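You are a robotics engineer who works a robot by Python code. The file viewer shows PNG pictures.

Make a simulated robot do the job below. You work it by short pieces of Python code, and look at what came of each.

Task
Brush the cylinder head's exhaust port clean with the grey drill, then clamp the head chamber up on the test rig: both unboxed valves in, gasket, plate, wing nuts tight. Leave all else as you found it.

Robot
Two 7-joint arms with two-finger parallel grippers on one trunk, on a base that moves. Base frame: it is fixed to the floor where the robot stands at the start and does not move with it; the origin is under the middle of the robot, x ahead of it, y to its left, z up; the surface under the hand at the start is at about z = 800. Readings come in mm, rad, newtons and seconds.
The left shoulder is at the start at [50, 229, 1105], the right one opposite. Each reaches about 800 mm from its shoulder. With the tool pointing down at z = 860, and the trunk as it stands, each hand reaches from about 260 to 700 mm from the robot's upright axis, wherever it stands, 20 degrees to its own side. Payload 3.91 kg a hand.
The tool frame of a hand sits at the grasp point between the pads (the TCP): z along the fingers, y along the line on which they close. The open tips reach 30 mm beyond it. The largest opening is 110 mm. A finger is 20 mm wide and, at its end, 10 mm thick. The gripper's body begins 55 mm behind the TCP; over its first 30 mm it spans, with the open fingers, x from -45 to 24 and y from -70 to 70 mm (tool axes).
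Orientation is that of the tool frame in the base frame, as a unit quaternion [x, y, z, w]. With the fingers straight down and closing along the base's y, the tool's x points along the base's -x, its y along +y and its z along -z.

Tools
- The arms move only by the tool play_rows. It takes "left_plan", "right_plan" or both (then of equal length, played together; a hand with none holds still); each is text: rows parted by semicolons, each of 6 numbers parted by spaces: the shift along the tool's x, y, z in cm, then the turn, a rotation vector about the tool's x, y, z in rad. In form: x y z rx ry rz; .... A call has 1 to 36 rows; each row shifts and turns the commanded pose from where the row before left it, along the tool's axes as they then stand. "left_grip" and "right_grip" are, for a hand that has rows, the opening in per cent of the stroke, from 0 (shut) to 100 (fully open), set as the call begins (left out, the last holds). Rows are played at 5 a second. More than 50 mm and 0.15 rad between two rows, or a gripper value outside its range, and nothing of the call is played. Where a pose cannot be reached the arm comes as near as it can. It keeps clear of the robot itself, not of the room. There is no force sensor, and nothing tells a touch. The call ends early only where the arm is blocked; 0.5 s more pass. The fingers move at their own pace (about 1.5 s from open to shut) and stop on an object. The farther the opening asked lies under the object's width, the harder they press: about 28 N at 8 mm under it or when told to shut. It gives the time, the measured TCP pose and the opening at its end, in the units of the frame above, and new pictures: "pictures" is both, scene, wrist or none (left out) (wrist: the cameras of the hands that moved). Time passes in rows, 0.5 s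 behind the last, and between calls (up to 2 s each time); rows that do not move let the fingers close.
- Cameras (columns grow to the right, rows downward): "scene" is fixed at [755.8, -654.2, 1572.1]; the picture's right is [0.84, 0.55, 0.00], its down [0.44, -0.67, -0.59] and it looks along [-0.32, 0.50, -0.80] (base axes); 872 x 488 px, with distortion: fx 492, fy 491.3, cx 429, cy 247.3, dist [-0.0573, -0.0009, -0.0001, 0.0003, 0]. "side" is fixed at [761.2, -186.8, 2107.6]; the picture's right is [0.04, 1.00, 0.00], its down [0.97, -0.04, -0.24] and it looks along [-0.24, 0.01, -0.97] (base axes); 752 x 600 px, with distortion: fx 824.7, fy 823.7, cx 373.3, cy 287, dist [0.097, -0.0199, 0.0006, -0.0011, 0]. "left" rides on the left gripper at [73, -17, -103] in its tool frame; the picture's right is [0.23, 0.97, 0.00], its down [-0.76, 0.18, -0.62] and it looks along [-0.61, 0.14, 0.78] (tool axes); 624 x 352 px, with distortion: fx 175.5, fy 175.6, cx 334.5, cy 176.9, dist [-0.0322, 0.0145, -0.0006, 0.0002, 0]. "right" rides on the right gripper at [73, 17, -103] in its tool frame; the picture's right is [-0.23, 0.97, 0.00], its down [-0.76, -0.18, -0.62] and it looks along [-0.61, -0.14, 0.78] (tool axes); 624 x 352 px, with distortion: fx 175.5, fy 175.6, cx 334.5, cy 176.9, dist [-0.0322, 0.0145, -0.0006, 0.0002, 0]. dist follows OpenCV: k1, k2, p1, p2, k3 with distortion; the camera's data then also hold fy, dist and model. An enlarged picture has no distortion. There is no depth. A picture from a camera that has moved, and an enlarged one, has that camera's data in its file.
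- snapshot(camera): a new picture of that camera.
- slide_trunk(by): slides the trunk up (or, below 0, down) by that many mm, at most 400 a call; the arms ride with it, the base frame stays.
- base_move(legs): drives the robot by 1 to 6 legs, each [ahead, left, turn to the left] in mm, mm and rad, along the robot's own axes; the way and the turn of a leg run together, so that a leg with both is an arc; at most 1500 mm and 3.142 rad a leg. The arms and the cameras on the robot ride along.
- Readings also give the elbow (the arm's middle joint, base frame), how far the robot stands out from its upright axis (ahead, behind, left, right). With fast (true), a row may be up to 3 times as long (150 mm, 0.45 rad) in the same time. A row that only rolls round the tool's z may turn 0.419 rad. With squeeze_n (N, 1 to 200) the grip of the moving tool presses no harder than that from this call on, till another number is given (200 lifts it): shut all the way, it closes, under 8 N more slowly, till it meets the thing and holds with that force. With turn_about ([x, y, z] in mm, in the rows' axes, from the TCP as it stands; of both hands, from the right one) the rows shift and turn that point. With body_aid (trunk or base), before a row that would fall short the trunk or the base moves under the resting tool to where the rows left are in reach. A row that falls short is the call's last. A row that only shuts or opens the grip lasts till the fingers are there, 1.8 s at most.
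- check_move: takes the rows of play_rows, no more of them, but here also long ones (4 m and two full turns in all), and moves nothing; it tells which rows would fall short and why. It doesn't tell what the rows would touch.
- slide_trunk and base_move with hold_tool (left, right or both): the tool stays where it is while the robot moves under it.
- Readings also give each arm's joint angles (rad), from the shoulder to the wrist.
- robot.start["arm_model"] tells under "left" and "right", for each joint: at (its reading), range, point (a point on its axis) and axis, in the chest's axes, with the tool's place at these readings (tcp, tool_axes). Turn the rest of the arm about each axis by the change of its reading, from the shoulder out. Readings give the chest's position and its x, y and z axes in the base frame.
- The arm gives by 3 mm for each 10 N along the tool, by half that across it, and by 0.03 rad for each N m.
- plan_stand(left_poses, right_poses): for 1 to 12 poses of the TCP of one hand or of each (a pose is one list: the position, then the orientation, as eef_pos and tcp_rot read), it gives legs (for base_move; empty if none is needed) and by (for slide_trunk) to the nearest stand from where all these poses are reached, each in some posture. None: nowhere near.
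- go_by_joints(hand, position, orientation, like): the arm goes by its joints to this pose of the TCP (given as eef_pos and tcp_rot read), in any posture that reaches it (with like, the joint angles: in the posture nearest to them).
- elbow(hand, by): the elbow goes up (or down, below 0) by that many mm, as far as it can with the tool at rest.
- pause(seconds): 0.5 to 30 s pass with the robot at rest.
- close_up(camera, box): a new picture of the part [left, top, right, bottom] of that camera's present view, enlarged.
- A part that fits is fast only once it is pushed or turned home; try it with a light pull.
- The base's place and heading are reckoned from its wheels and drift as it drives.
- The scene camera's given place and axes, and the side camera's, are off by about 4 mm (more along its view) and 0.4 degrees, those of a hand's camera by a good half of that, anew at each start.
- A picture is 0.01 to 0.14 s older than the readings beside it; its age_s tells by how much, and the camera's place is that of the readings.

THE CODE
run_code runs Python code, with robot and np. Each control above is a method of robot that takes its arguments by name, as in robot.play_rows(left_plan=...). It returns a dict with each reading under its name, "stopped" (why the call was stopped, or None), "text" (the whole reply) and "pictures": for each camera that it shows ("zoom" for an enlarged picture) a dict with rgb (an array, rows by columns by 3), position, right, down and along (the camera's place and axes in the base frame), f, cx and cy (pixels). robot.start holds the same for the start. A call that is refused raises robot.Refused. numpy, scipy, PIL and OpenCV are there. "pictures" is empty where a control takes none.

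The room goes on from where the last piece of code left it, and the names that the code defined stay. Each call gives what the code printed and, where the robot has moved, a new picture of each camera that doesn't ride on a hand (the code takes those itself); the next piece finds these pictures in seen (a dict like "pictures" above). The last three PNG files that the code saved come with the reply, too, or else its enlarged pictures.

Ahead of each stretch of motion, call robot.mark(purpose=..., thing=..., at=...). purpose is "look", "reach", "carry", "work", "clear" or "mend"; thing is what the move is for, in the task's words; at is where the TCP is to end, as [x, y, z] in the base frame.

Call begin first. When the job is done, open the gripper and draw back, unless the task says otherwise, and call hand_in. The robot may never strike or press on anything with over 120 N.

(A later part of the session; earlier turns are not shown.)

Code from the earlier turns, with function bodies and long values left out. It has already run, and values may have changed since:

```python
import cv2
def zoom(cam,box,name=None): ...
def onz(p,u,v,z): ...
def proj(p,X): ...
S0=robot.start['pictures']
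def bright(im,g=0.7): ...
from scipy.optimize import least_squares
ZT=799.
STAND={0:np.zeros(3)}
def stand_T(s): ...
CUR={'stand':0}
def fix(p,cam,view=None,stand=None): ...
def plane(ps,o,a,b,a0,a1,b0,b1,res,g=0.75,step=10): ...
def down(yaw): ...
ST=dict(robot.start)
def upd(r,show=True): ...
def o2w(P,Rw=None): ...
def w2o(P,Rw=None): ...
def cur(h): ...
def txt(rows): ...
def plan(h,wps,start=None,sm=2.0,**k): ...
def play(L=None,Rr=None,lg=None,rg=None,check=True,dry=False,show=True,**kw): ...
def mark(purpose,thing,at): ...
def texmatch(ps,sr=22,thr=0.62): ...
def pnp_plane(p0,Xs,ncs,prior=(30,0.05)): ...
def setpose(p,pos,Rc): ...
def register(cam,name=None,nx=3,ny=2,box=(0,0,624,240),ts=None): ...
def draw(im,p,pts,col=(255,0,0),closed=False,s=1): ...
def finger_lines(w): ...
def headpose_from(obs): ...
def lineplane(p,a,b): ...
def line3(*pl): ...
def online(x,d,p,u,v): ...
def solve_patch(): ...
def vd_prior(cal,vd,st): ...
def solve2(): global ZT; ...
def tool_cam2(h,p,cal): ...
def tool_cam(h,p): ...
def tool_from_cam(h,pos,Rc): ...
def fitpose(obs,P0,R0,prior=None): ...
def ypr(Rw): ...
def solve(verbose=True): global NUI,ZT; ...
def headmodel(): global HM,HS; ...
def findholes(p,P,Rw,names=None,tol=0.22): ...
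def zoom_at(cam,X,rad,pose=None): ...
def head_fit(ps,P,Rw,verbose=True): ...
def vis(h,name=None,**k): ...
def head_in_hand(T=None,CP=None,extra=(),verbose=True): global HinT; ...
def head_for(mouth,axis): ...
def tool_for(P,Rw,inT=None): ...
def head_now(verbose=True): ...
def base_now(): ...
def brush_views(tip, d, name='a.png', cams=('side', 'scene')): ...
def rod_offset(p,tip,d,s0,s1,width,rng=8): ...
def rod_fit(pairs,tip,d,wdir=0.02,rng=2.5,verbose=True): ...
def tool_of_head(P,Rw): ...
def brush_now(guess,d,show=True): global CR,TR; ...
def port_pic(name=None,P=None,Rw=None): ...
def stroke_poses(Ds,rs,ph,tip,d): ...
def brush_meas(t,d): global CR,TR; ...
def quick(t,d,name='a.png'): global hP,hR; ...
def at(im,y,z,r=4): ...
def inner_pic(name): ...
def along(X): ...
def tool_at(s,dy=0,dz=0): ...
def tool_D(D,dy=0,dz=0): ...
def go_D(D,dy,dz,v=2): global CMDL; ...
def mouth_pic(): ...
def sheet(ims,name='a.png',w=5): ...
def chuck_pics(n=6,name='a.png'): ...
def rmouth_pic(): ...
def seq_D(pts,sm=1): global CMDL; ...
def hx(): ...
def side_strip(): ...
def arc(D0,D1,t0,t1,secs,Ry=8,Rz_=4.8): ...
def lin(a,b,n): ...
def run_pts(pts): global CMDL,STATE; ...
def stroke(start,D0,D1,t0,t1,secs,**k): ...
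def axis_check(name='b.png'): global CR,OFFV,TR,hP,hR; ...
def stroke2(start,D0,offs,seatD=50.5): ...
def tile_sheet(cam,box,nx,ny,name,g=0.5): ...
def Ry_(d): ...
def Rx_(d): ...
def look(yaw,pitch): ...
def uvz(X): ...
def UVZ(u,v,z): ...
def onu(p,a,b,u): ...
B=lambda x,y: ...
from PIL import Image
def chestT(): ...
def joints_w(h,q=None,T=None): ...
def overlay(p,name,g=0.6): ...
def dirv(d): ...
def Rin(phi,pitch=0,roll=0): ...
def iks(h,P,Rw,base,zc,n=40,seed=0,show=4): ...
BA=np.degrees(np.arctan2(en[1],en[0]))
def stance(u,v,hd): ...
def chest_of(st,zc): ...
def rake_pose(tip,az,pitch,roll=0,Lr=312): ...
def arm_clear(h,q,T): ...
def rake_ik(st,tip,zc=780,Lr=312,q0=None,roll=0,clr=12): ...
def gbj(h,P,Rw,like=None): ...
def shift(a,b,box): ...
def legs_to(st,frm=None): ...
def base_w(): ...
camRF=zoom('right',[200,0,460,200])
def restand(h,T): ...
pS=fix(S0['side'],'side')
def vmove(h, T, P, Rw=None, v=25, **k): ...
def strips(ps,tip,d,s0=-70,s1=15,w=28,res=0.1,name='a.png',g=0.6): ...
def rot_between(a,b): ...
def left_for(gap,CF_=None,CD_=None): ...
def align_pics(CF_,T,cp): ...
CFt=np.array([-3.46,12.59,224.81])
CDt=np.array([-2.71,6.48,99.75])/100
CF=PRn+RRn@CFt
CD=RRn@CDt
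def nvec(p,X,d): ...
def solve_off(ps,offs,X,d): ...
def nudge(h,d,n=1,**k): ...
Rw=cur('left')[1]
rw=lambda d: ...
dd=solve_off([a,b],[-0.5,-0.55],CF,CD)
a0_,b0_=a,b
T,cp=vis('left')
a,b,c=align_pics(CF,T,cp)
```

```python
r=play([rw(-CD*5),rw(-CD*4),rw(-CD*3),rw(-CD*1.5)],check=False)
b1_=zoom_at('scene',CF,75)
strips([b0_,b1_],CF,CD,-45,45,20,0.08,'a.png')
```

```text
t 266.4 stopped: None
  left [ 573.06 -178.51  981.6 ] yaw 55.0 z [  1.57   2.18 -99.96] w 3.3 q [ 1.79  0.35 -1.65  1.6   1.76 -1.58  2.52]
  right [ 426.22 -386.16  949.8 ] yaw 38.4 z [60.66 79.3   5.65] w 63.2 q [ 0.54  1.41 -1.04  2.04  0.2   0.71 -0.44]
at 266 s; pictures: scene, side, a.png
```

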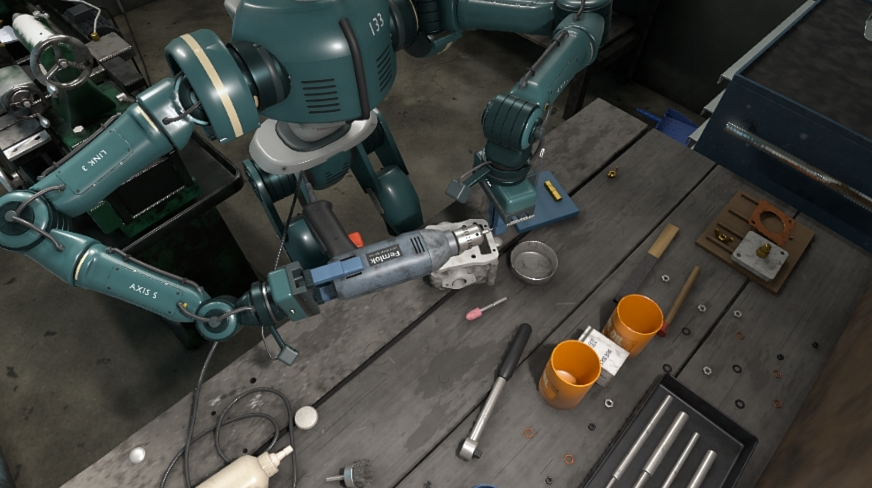

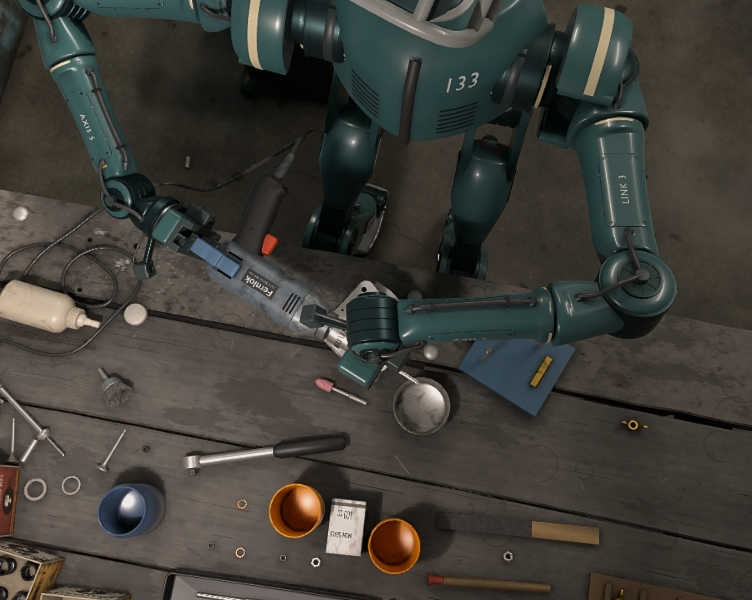

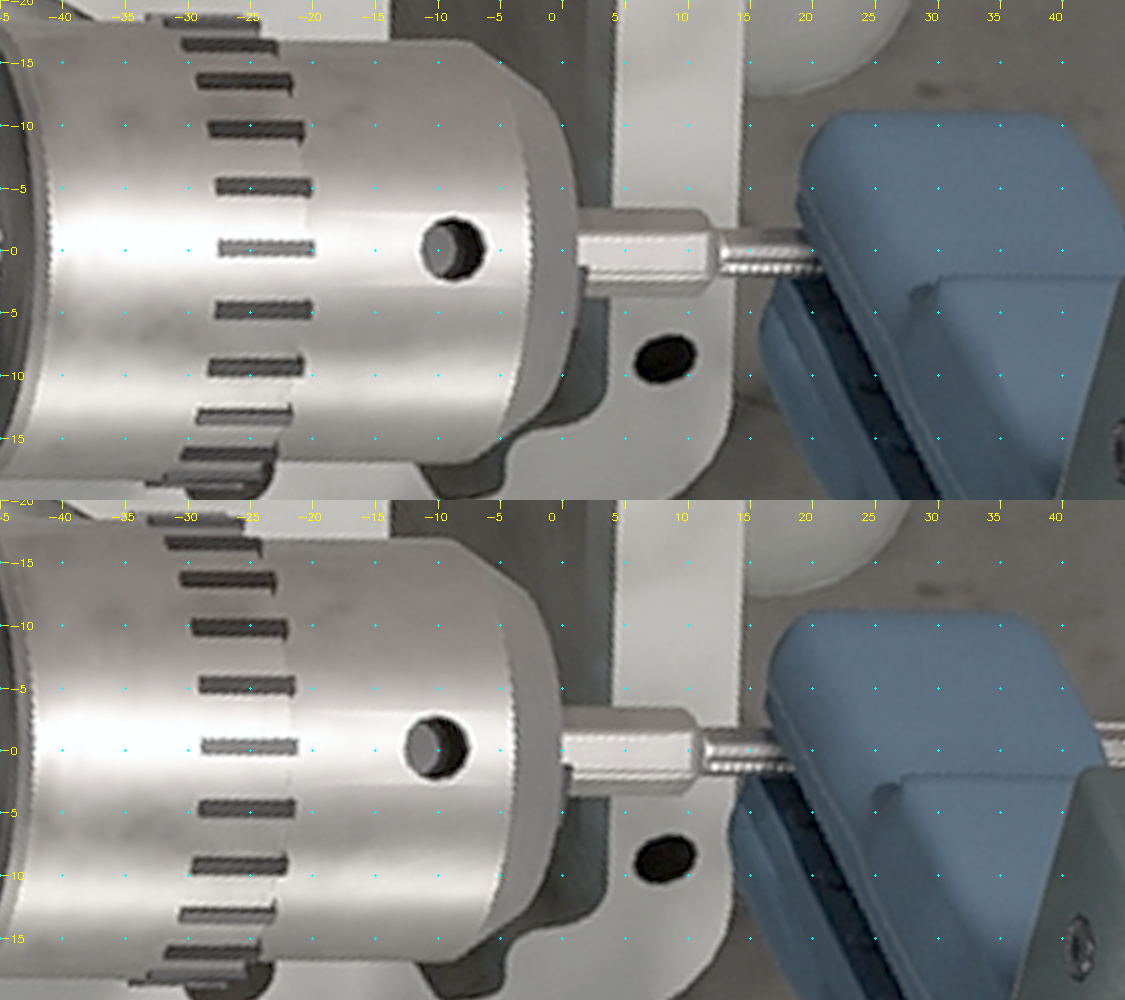

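```python
r=play([rw(CD*5),rw(CD*4.4)],check=False,show=False)
mark('mend','reamer, let go',(400,170,1060))
PLn,RLn=cur('left');PRn,RRn=cur('right')
L=plan('left',[(PLn+[0,0,45],None,20),(np.array([545,10,1060.]),down(25)),(np.array([490,130,1060.]),look(0,25))],delay=1.5)
r=play(L[:6],lg=30,show=False)
b2_=zoom_at('scene',CF+CD*30,100);c2_=zoom_at('side',CF+CD*30,100)
Rr_=plan('right',[(PRn+[0,0,50],None,15)],delay=2)
r=play(L[6:],Rr_,lg=100)
PRn,RRn=cur('right');CF=PRn+RRn@CFt;CD=RRn@CDt
b=zoom_at('scene',CF+CD*25,100);c=zoom_at('side',CF+CD*25,100)
strips([b,c],CF,CD,-65,110,24,0.12,'a.png')
```

```text
9 rows; check: left hand would fall short: row 8, 9 (row 8: joint 4 at its end (1 is at the shoulder); short by 10.0 mm and 0.052 rad; the last pose is in reach with the trunk moved by -50.0 mm; with body_aid the robot looks for a place from which the rows are in reach)
at 269 s; pictures: scene, side, a.png
```

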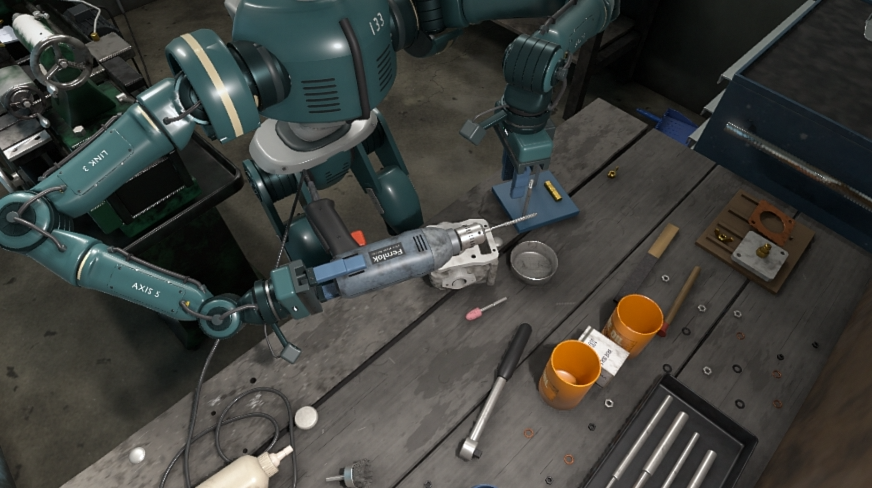

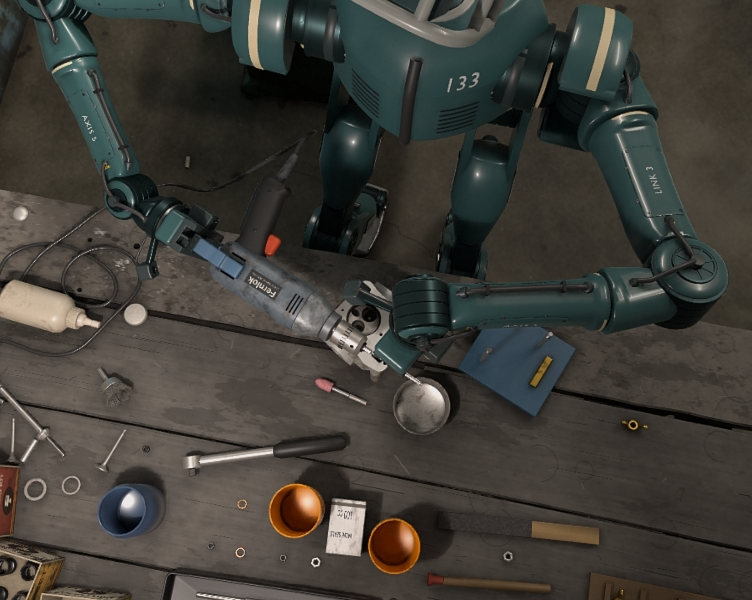

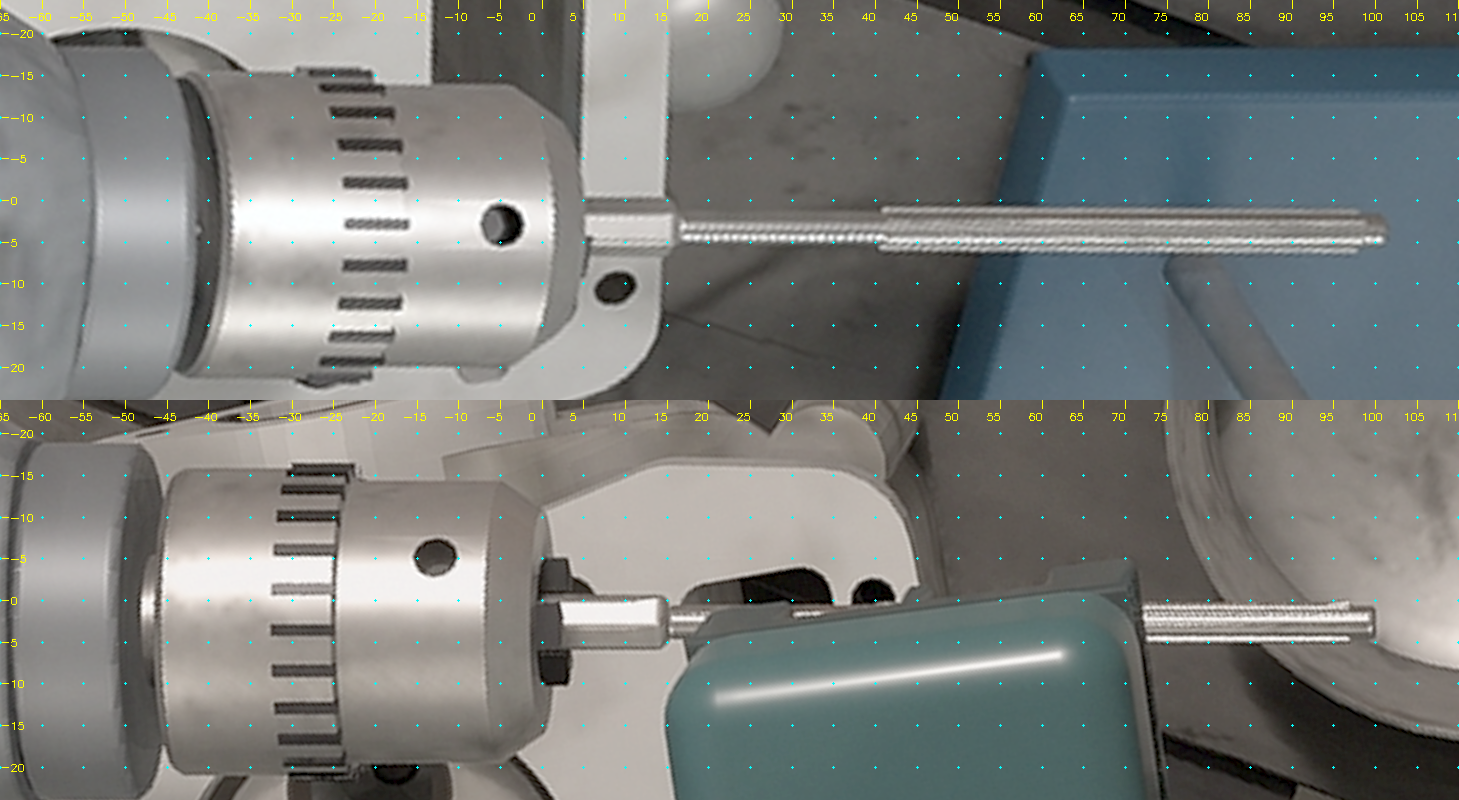

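```python
def rel2w(p,yaw=0):
    c,A=chestT();return c+A@np.array(p,float)
def hd(): return np.degrees(base_w()[2])
PRn,RRn=cur('right')
L=plan('left',[(rel2w([470,200,-50]),down(hd()+35)),(rel2w([420,350,-80]),look(hd()+10,25))])
Rr_=plan('right',[(PRn+[0,0,50],None,15)],delay=2)
mark('mend','reamer, let go',rel2w([420,350,-80]))
r=play(L,Rr_,lg=100)
zc1=fix(zoom('side',[0,160,260,400]),'side');Image.fromarray(bright(zc1['rgb'],0.7)).save('b.png')
pC2=fix(robot.snapshot(camera='scene')['pictures']['scene'],'scene')
print([uvz(onz(pC2,*x,600)) for x in[(240,178),(190,140),(120,250)]])
```

```text
t 272.1 stopped: None
  left [ 632.16  128.11 1025.  ] yaw -8.2 z [ 41.86  -5.76 -90.63] w 100.2 q [ 1.8   1.4  -1.5   2.16  1.42 -1.54  0.93]
  right [ 428.59 -382.94  999.2 ] yaw 38.4 z [60.52 79.4   5.75] w 63.2 q [ 0.61  1.48 -0.98  2.12  0.2   0.66 -0.31]
[array([-590.26, -142.33,  600.  ]), array([-838.57, -169.01,  600.  ]), array([-583.56, -495.63,  600.  ])]
at 272 s; pictures: scene, side, b.png
```

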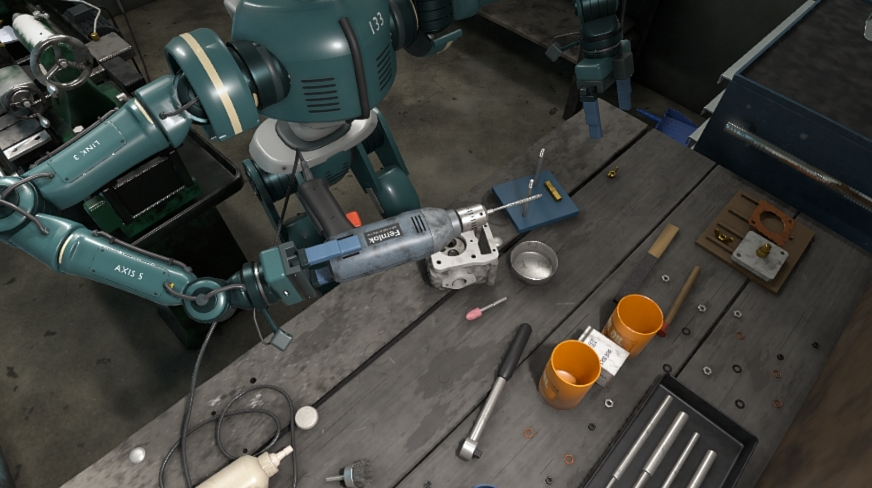

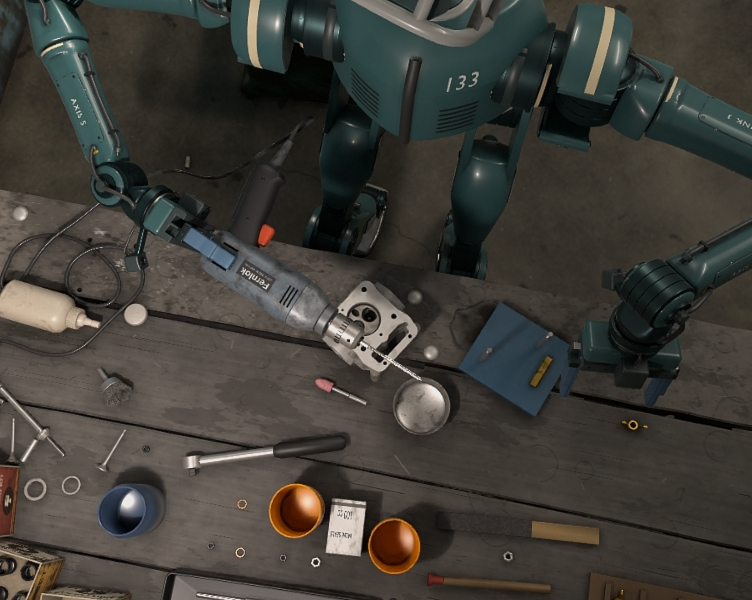

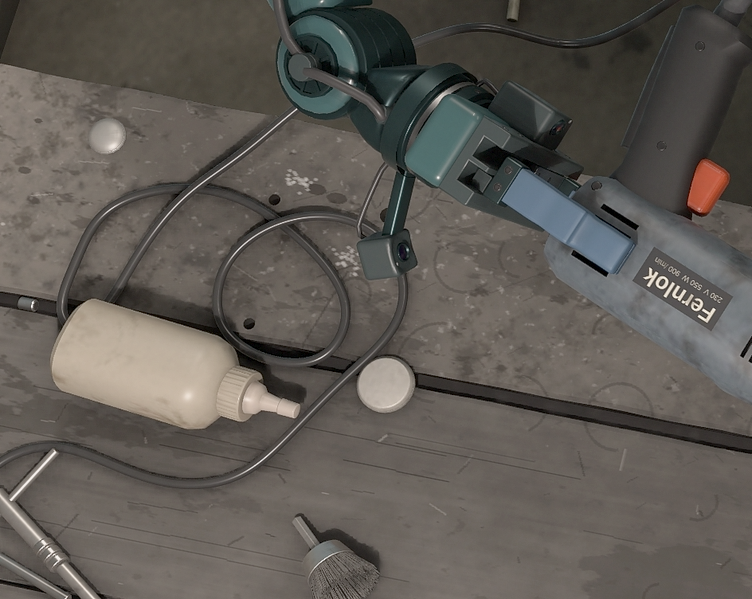

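```python
STC=stance(-640,185,45);lg_=legs_to(STC,base_w());print(lg_)
mark('mend','rake, to under the bench',UVZ(-230,310,1000))
r=upd(robot.base_move(legs=[lg_]));print(r['robot x, y, heading'],uvz(np.r_[base_w()[:2],0]),hd()-BA)
STAND[3]=STAND[2].copy();CUR['stand']=3
camRG=zoom('right',[200,0,460,200]);sheet([bright(x['rgb'],.7) for x in(camRF,camRG)],'b.png',2)
```

```text
[-283.0124541719104, 311.79859967450557, 0.8792314931391684]
t 275.7 stopped: None
  left [ -22.05  713.67 1024.7 ] yaw 42.8 z [ 30.73  28.97 -90.65] w 100.2 q [ 1.8   1.39 -1.5   2.16  1.42 -1.55  0.93]
  right [ 244.74  233.92 1001.2 ] yaw 83.9 z [-23.25  96.88   8.57] w 63.2 q [ 0.59  1.47 -0.98  2.12  0.24  0.68 -0.35]
[-184.2, 190.5, 0.556] [-641.26  185.3     0.  ] 45.421676507158836
at 276 s; pictures: scene, side, b.png
```

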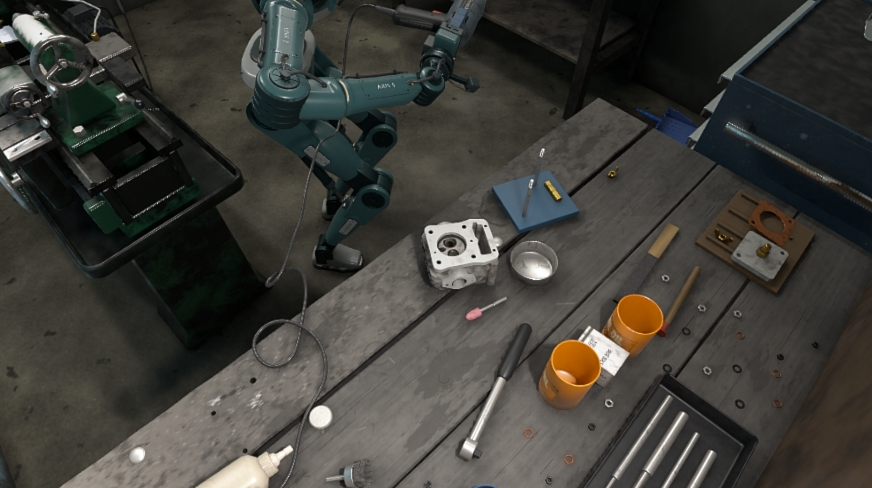

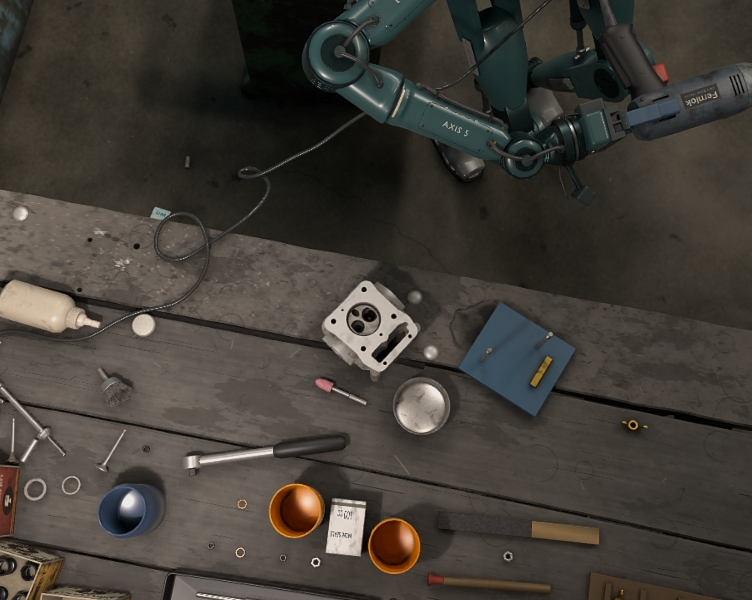

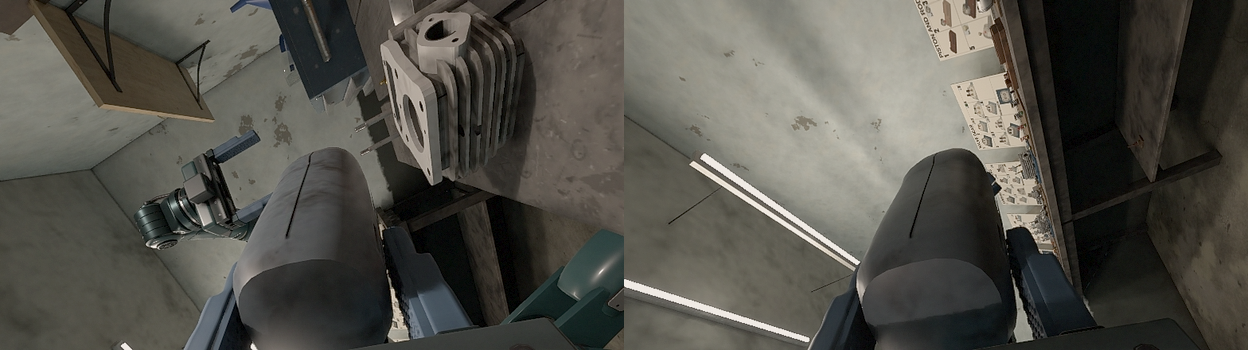

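```python
zc2=fix(zoom('side',[0,140,330,440]),'side');Image.fromarray(cv2.resize(bright(zc2['rgb'],0.7),None,fx=1.5,fy=1.5,interpolation=cv2.INTER_CUBIC)).save('a.png')
pN=fix(robot.snapshot(camera='side')['pictures']['side'],'side')
d_=np.abs(cv2.GaussianBlur(pN['rgb'],(3,3),0).astype(int)-cv2.GaussianBlur(S0['side']['rgb'],(3,3),0)).sum(2)
Image.fromarray(cv2.resize(np.clip(d_*3,0,255).astype(np.uint8),None,fx=1.5,fy=1.5)).save('b.png')
print(onz(pS,135,314,ZT+12),onz(pN,143,325,ZT+12))
```

```text
[ 466.73 -558.35  810.99] [ 485.17 -545.28  810.99]
at 276 s; pictures: a.png, b.png
```

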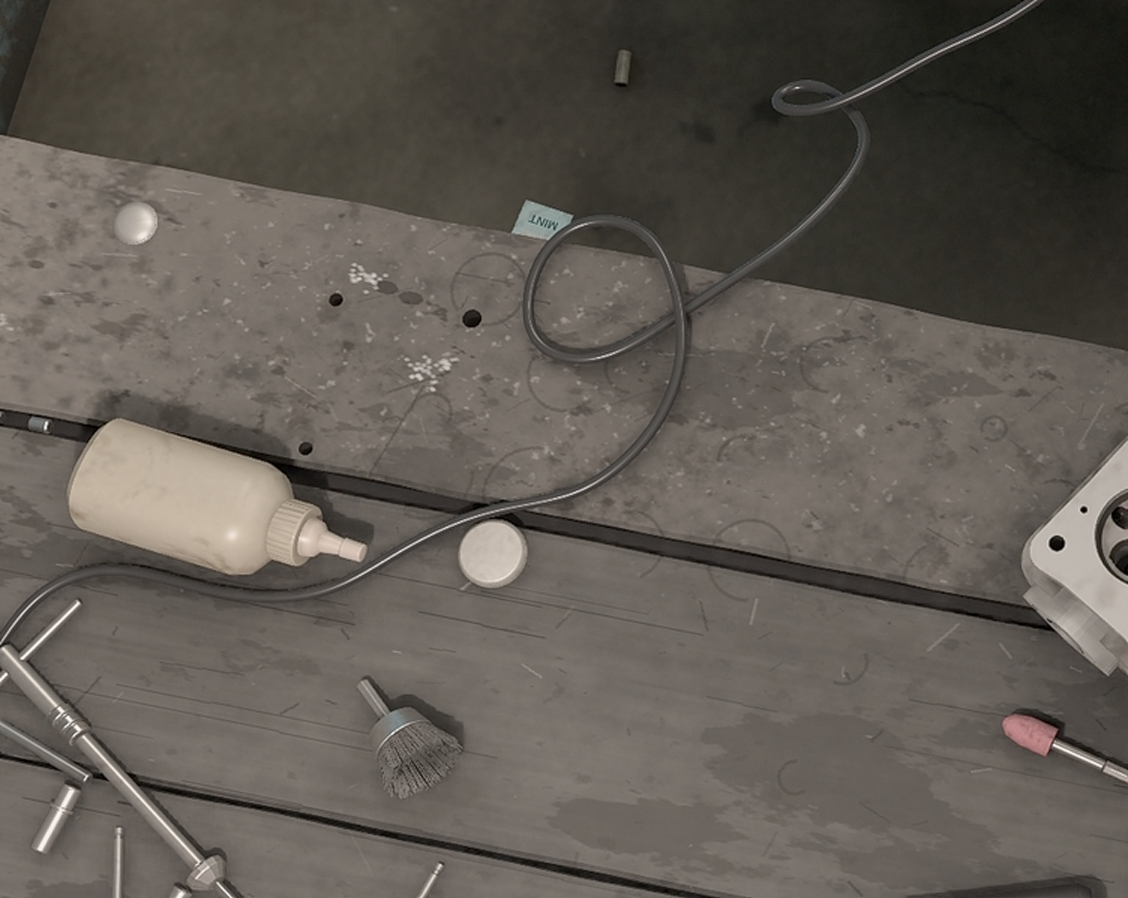

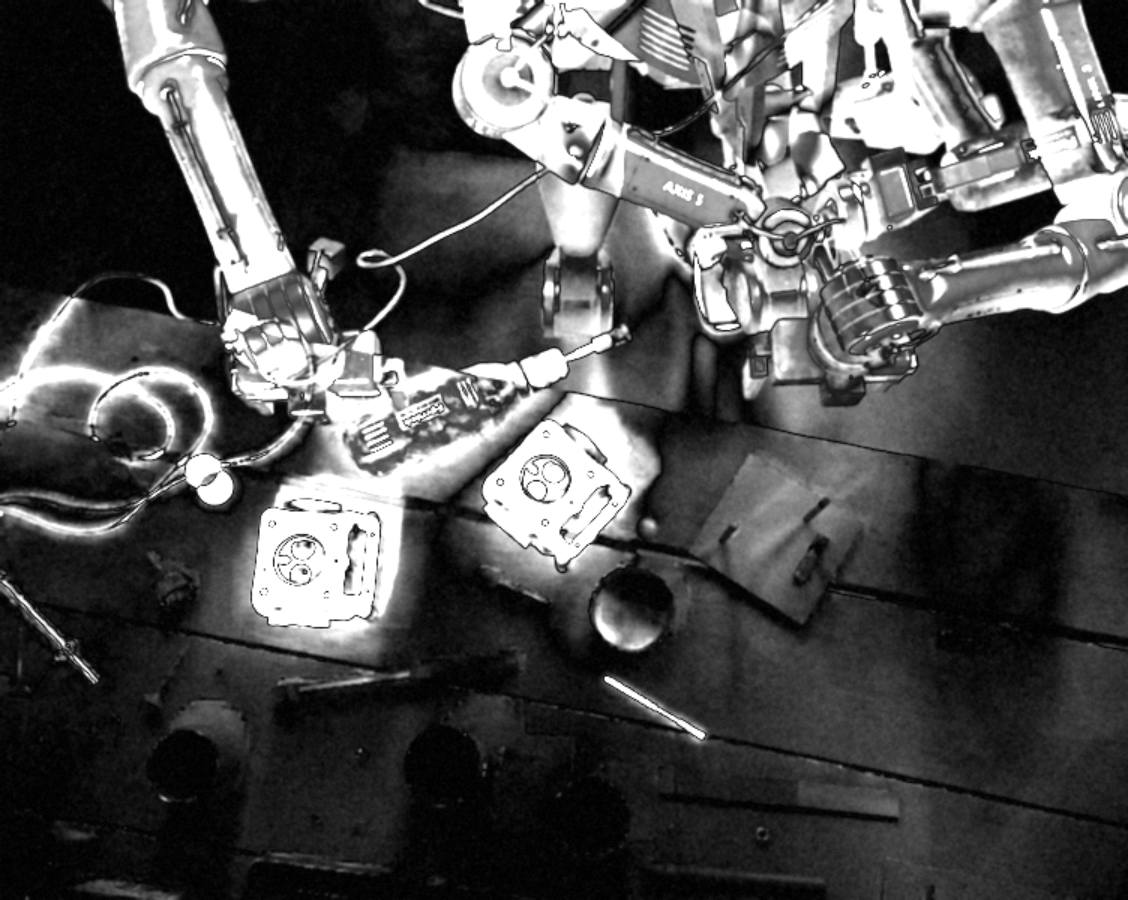

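```python
print(ST['trunk travel left (down, up)'],uvz(cur('right')[0]),uvz(joints_w('right')[0][5]),uvz(joints_w('right')[0][3]))
mark('mend','rake, to under the bench',cur('right')[0]-[0,0,320])
r=upd(robot.slide_trunk(by=float(ST['trunk travel left (down, up)'][0])));print(ST['trunk travel left (down, up)'],ST['stands out'],ST['chest position'],ST['chest axes'])
camRH=zoom('right',[200,0,460,200]);sheet([bright(x['rgb'],.7) for x in(camRG,camRH)],'b.png',2)
```

```text
[-326.0, 177.0] [-230.77  322.43 1001.2 ] [-146.59  152.88  985.  ] [-199.47 -129.72 1072.93]
t 281.2 stopped: None
  left [-22.26 715.46 699.4 ] yaw 42.8 z [ 30.73  28.97 -90.65] w 100.2 q [ 1.8   1.39 -1.5   2.16  1.42 -1.54  0.94]
  right [243.56 232.01 673.2 ] yaw 84.0 z [-23.38  96.85   8.6 ] w 63.2 q [ 0.64  1.47 -1.04  2.12  0.26  0.69 -0.37]
[0.0, 503.0] [451.0, 295.0, 593.0, 600.0] [-183.1, 193.4, 781.8] [[0.8479, 0.5302, -0.0011], [-0.5302, 0.8479, 0.0004], [0.0011, 0.0002, 1.0]]
at 281 s; pictures: scene, side, b.png
```

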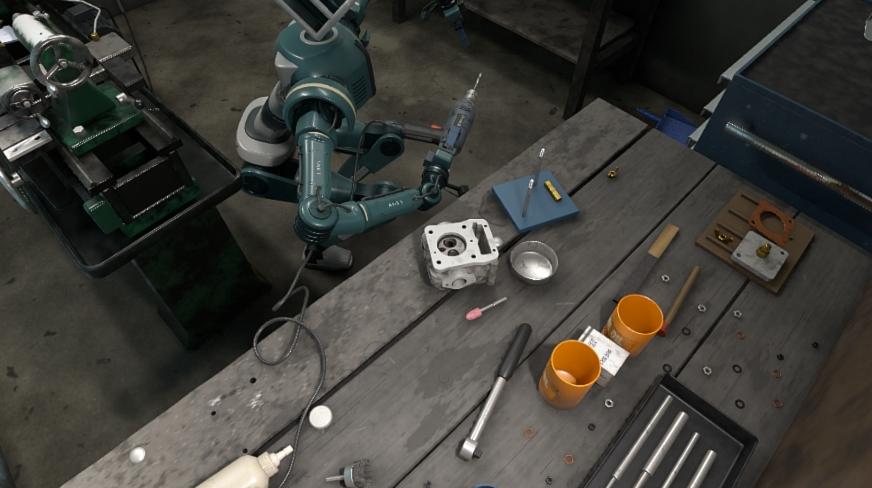

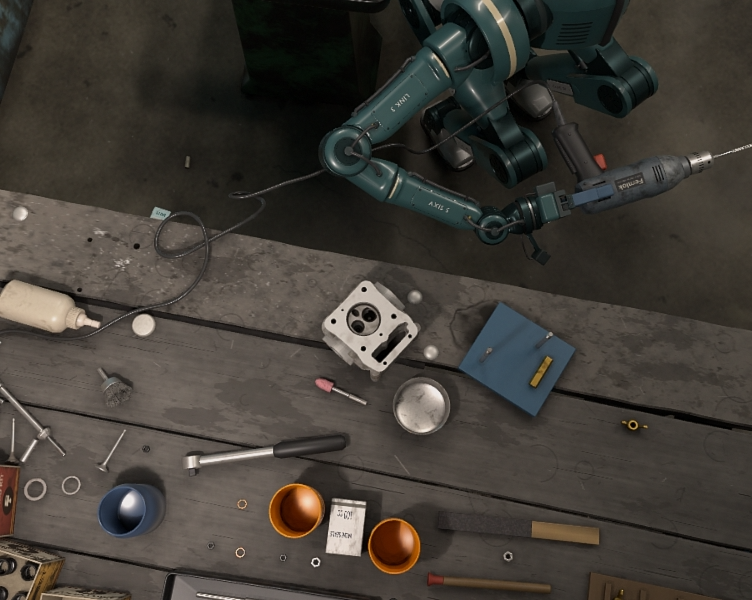

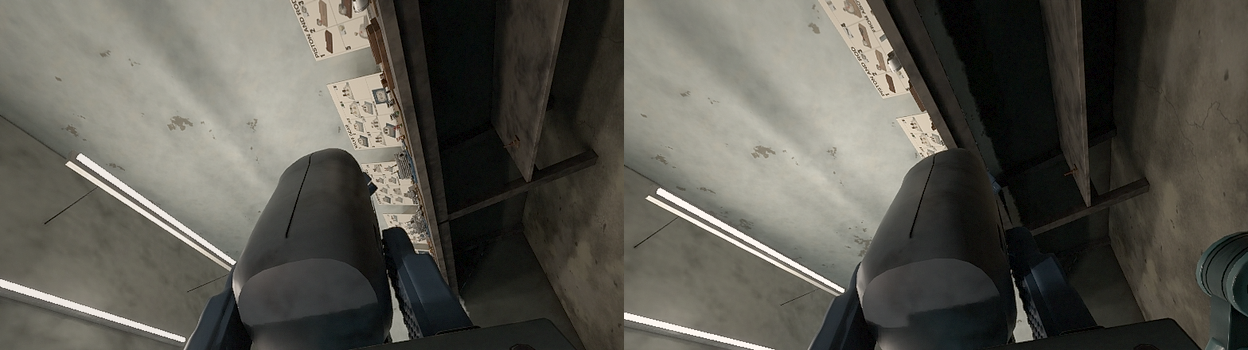

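```python
TIPt=CFt+CDt*100+np.array([-1.5,0,0])
def bal(p): return float(np.interp(p,[0,15,30,38,50],[13,7.5,1,-2,-9]))
def RK(az,p,sag=0): return Rin(BA+az,p-3.7-sag,bal(p))
def tip_now():
    P,Rw=cur('right');return uvz(P+Rw@TIPt)
def rstat():
    pts,ax,P,Rw=joints_w('right');Pm,Rm_=cur('right');d=Rm_@CDt
    print('tip',tip_now().round(1),'az %.1f pitch %.1f roll %.1f'%(np.degrees(np.arctan2(d[1],d[0]))-BA,-np.degrees(np.arcsin(d[2])),-np.degrees(np.arcsin(Rm_[2,0]/np.hypot(Rm_[0,2],Rm_[1,2])))),'TCP',uvz(Pm).round(),'S',uvz(pts[1]).round(),'E',uvz(pts[3]).round(),'W',uvz(pts[5]).round(),'clear',arm_clear('right',np.array(ST['right_joint angles']),chestT()).round())
rstat()
W=[(UVZ(-200,200,530),RK(80,12,2),35),(UVZ(-130,90,440),RK(40,15,2),35),(UVZ(-50,0,400),RK(8,18,2),35),(UVZ(110,-40,305),RK(-5,30,2),35)]
Rr_=plan('right',W,w=0.10)
L=plan('left',[(rel2w([470,120,-190]),look(hd()-45,60)),(rel2w([460,-120,-265]),look(hd()-95,88))],delay=9)
print(len(L),len(Rr_))
mark('mend','rake, to under the bench',W[-1][0])
r=play(L,Rr_);rstat()
tile_sheet('left',[0,0,624,240],3,2,'a.png',0.55)
```

```text
tip [-387.1  605.7  684.4] az 118.9 pitch -1.7 roll 13.6 TCP [-232.  320.  673.] S [-444.   61.  782.] E [-200. -129.  749.] W [-148.  153.  657.] clear [382. 319. 158. 148. 130.]
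27 27
t 287.7 stopped: None
  left [264.16 337.19 516.6 ] yaw -62.4 z [ 46.24 -88.61  -3.3 ] w 100.2 q [ 1.24  0.25 -1.94  1.22  0.45  0.74  0.78]
  right [ 498.6  -194.64  308.8 ] yaw 67.7 z [ 85.03 -27.16 -45.07] w 63.3 q [ 0.41  1.15 -1.42  1.02  2.67  0.7  -2.03]
tip [393.5 -53.7 145.7] az -2.8 pitch 30.4 roll 2.1 TCP [112. -39. 309.] S [-443.   59.  780.] E [-205.  -90.  648.] W [-57. -24. 395.] clear [381. 317. 188. 178. 179.]
at 288 s; pictures: scene, side, a.png
```

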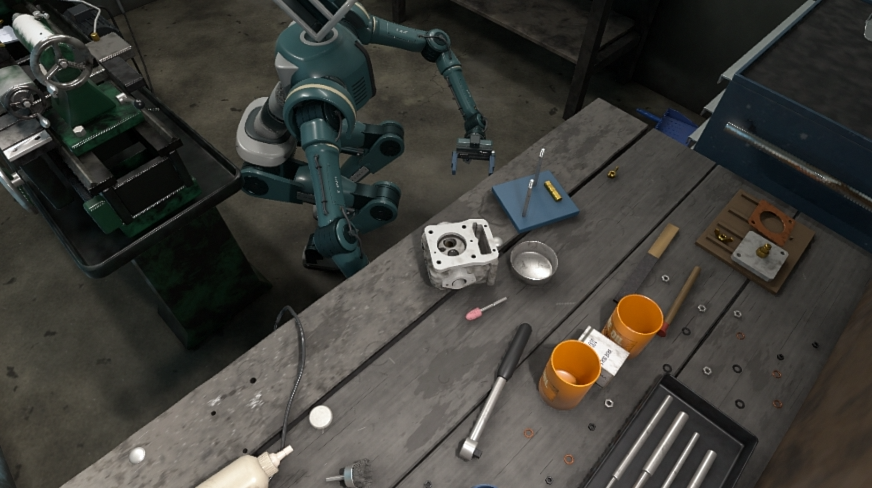

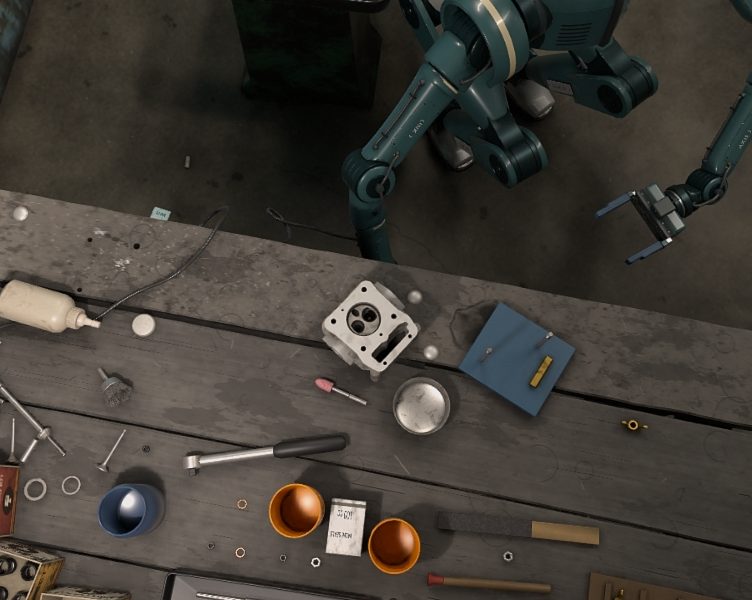

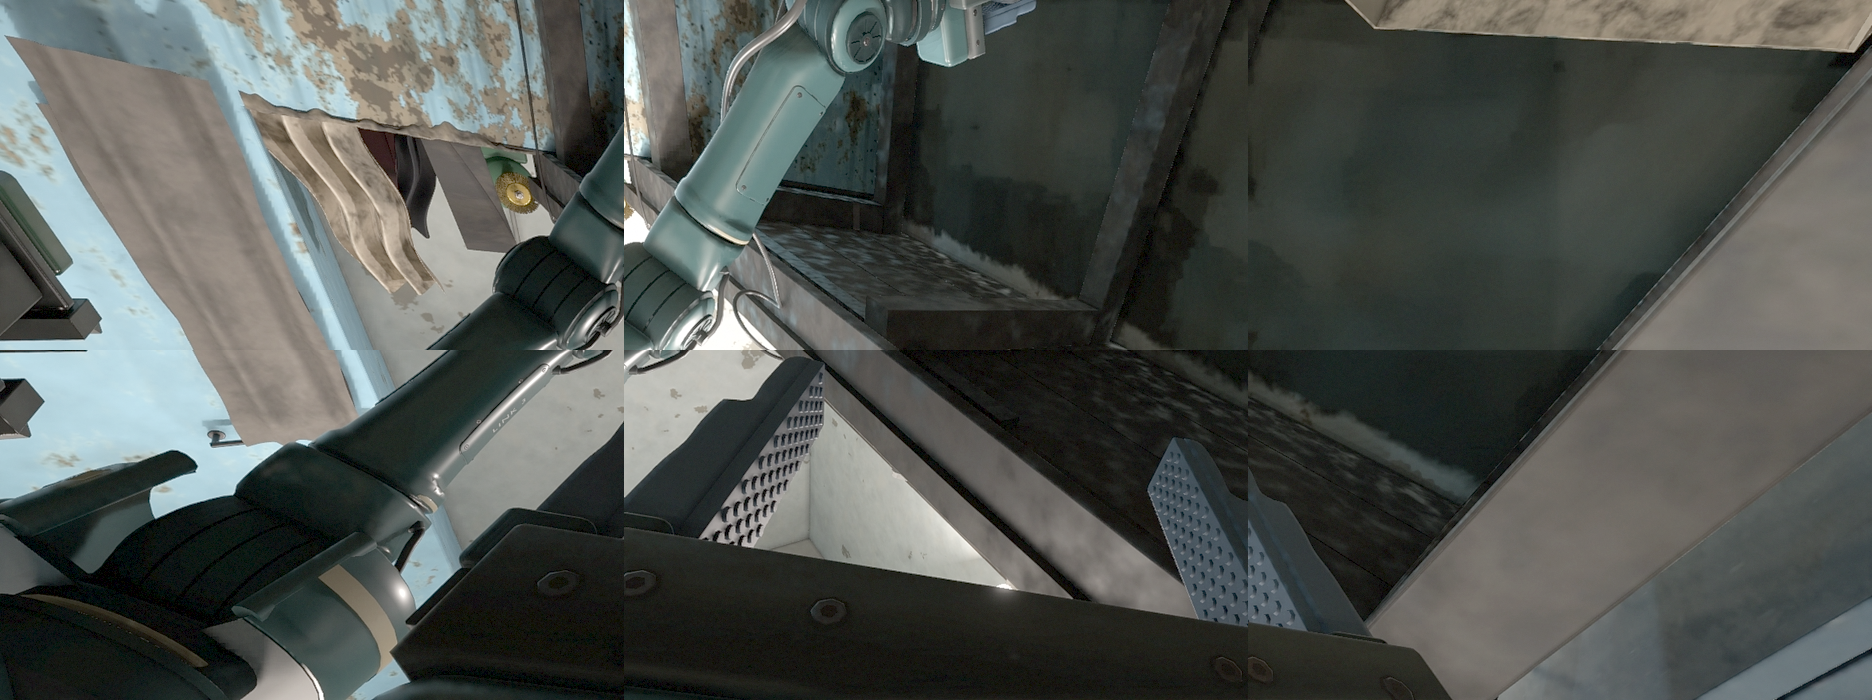

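```python
r=upd(robot.elbow(hand='right',by=-200));rstat();print(r['text'][-300:])
PLn,RLn=cur('left');print(uvz(PLn),uvz(joints_w('left')[0][5]))
```

```text
t 291.2 stopped: None
  left [264.26 337.19 516.4 ] yaw -62.3 z [ 46.41 -88.52  -3.34] w 100.2 q [ 1.24  0.25 -1.95  1.22  0.45  0.74  0.78]
  right [ 495.61 -196.16  304.8 ] yaw 68.6 z [ 86.61 -28.03 -41.39] w 63.3 q [-0.11  0.63  0.2   0.98  2.25  0.31 -2.93]
tip [397.2 -57.7 153.3] az -3.1 pitch 28.1 roll 1.4 TCP [110. -41. 305.] S [-443.   58.  781.] E [-318.  -78.  532.] W [-61. -26. 384.] clear [381. 361. 342. 332. 256.]
ch, approached as far as the arm can: row 1
trunk travel left (down, up): [-2.0, 501.0]
robot x, y, heading: [-184.4, 190.6, 0.556]
stands out: [530.0, 295.0, 359.0, 735.0]
chest position: [-182.8, 190.9, 781.6]
chest axes: [[0.8479, 0.5302, -0.0012], [-0.5302, 0.8479, 0.002], [0.002, -0.0011, 1.0]]
[-234.84  427.45  516.4 ] [-357.45  571.26  522.45]
at 291 s; pictures: scene, side
```

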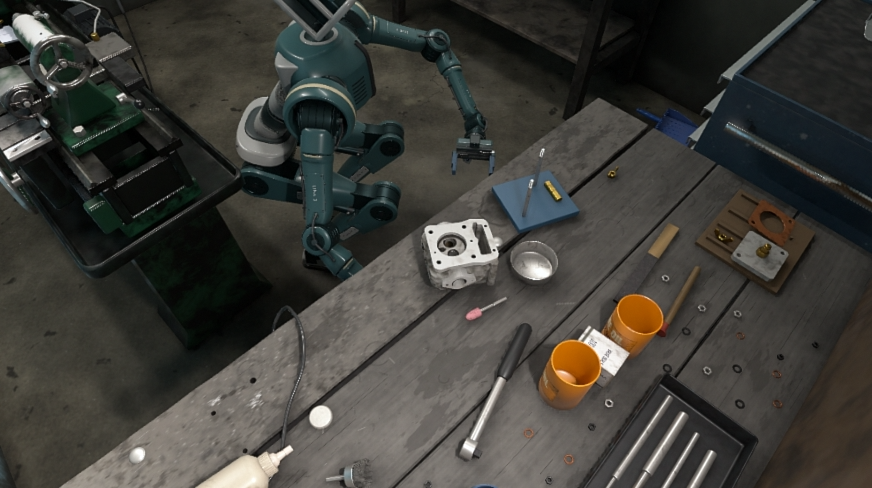

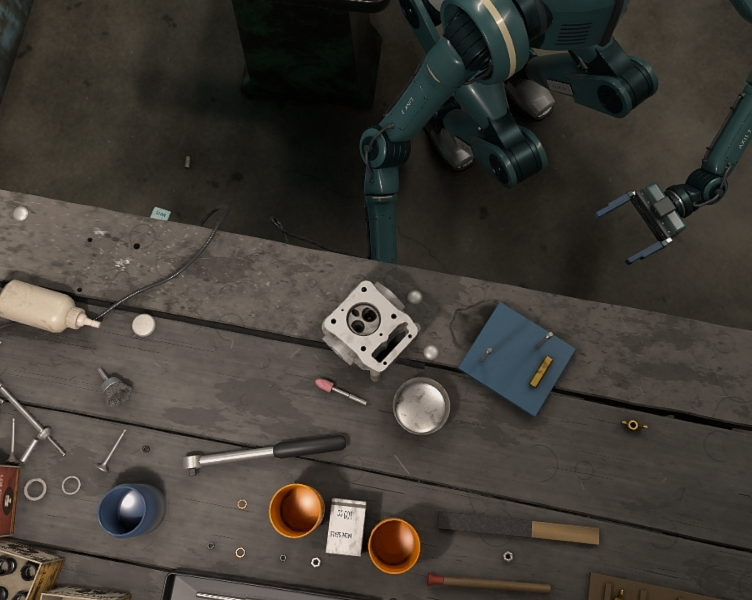

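```python
def uline(im,p,a,b,col=(255,255,0),n=30):
    P=np.array([UVZ(*(np.array(a)+(np.array(b)-np.array(a))*t)) for t in np.linspace(0,1,n)]);ok=(P-p['position'])@p['along']>30
    uv=proj(p,P[ok]) if ok.sum()>1 else []
    for q in uv:
        if np.abs(q).max()<5000: cv2.circle(im,(int(round(q[0])),int(round(q[1]))),1,col,-1)
def big(p,k=2,g=0.55):
    q=dict(p);q['rgb']=cv2.resize(bright(p['rgb'],g),None,fx=k,fy=k,interpolation=cv2.INTER_CUBIC)
    for n in('f','fy'):
        if n in q:q[n]=q[n]*k
    q['cx']=(q['cx']+.5)*k-.5;q['cy']=(q['cy']+.5)*k-.5;return q
za=fix(zoom('left',[220,60,420,220]),'left');q=big(za,2);im=q['rgb']
for u,z,c in[(0,799,(255,0,0)),(0,752,(0,255,0)),(39,752,(0,255,255)),(39,673,(255,255,0))]: uline(im,q,(u,-900,z),(u,500,z),c,60)
Image.fromarray(im).save('a.png');print(uvz(za['position']))
# odometry check with the side camera: left fingertips
PLn,RLn=cur('left');zs=fix(zoom('side',[570,160,720,280]),'side');q=big(zs,1.5,.7);im=q['rgb']
for s in(1,-1):
    for x in(10,-10):
        u=proj(q,PLn+RLn@[x,s*50,30])[0];cv2.circle(im,(int(u[0]),int(u[1])),2,(255,255,0),-1)
Image.fromarray(im).save('b.png')
```

```text
[-313.84  495.86  448.67]
at 291 s; pictures: a.png, b.png
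```

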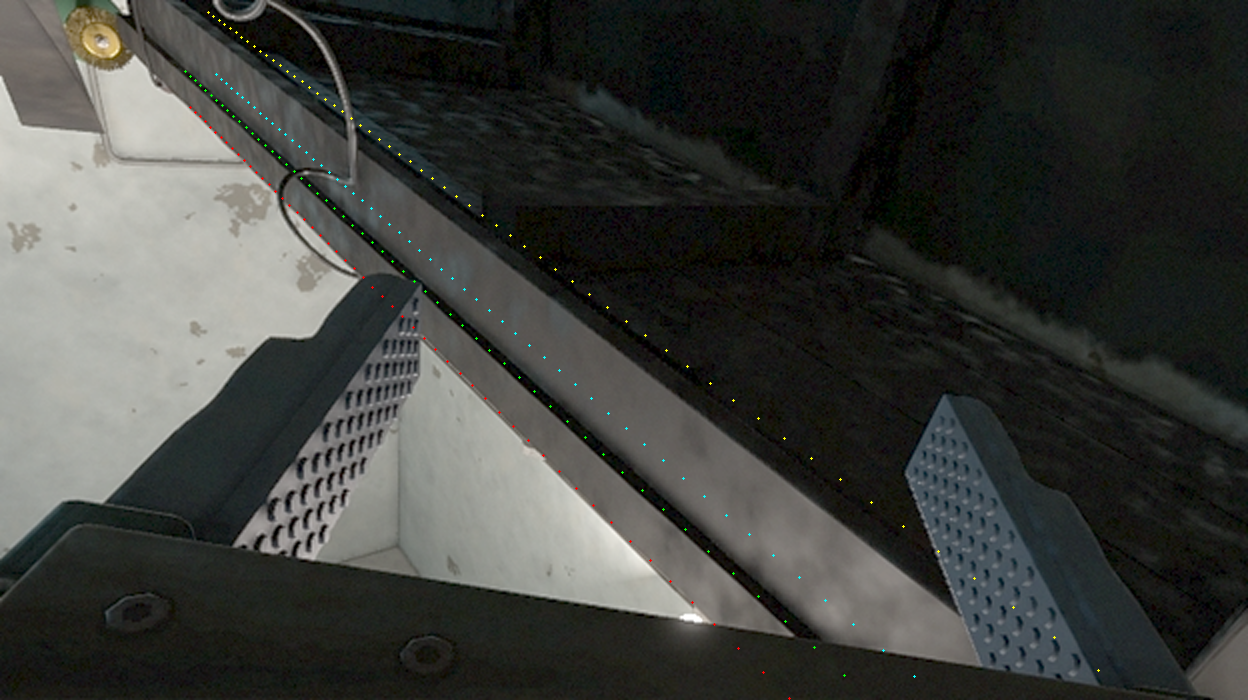

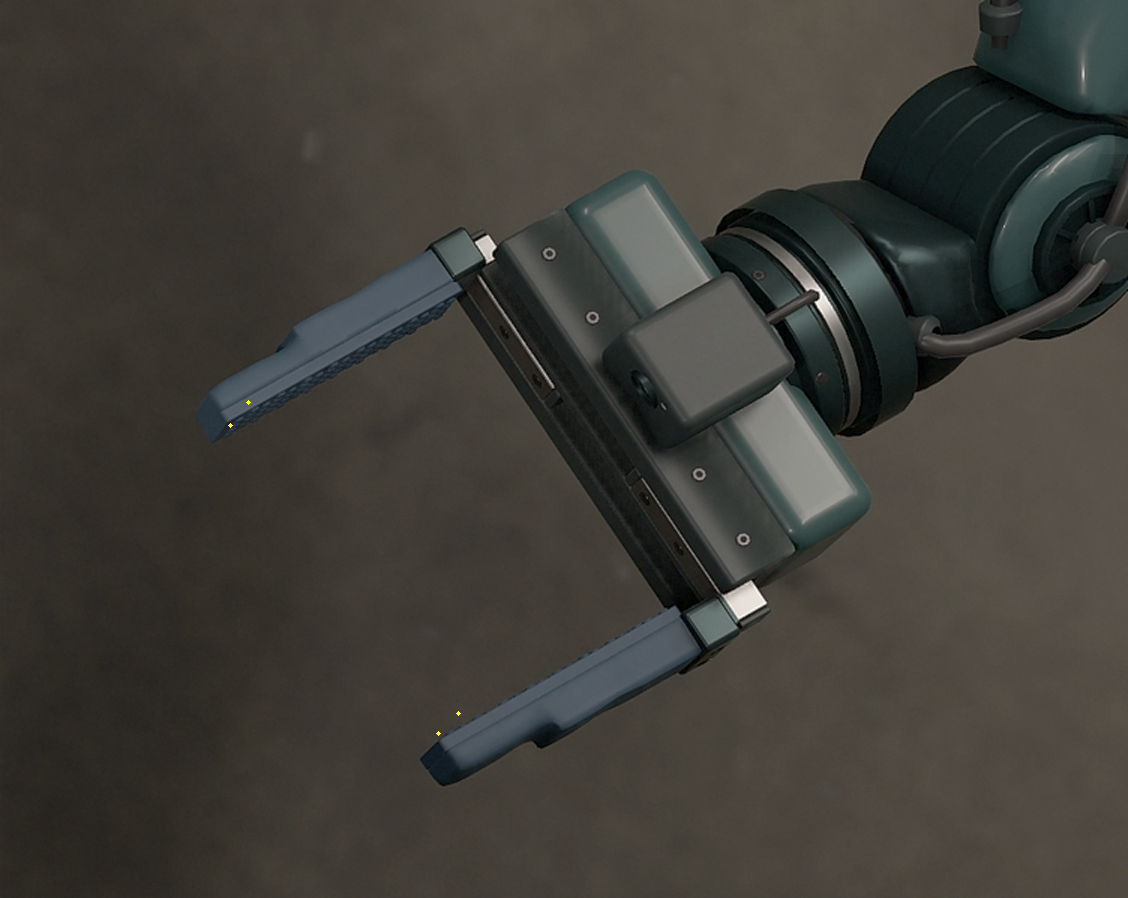

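```python
def fix_stand_pts(obs):
    # obs: (picture, pixel, point in odometry frame); the stand's shift is fitted, its heading kept near
    s0=STAND[CUR['stand']].copy()
    def f(s):
        Rs,t=stand_T(s);return np.r_[np.concatenate([(proj(p,Rs@X+t)[0]-uv)*np.linalg.norm(X-p['position'])/p['f'] for p,uv,X in obs]),(s[2]-s0[2])/0.01]
    s=least_squares(f,s0,x_scale=[1,1,1e-3]);STAND[CUR['stand']]=s.x;print('stand',s.x*[1,1,1000],'res',s.fun)
Po,Ro=w2o(PLn,RLn)
pt=lambda x,s:Po+Ro@[x,s*50,30]
print([proj(q,o2w(pt(x,s)))[0] for s in(1,-1) for x in(10,-10)])
fix_stand_pts([(q,np.array([214,444]),pt(10,-1)),(q,np.array([230,421]),pt(-10,-1)),(q,np.array([420,758]),pt(10,1)),(q,np.array([440,738]),pt(-10,1))] if proj(q,o2w(pt(10,-1)))[0][0]<300 else
 [(q,np.array([214,444]),pt(10,1)),(q,np.array([230,421]),pt(-10,1)),(q,np.array([420,758]),pt(10,-1)),(q,np.array([440,738]),pt(-10,-1))])
za=fix(zoom('left',[280,110,384,220]),'left');cu=uvz(za['position']);print(cu)
im=plane([za],UVZ(0,0,0),np.array([0,0,-1.]),UVZ(0,1,0)-UVZ(0,0,0),-830,-620,-150,300,0.35,0.5,10);Image.fromarray(im).save('a.png')
```

```text
[array([438.16, 733.04]), array([458.31, 713.62]), array([230.54, 425.27]), array([248.01, 402.49])]
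stand [ 2.67 -1.24  3.58] res [-0.09  0.6   0.26  0.71 -0.08 -0.76 -0.09 -0.52 -0.49]
[-306.48  492.39  448.67]
at 291 s; pictures: a.png
```

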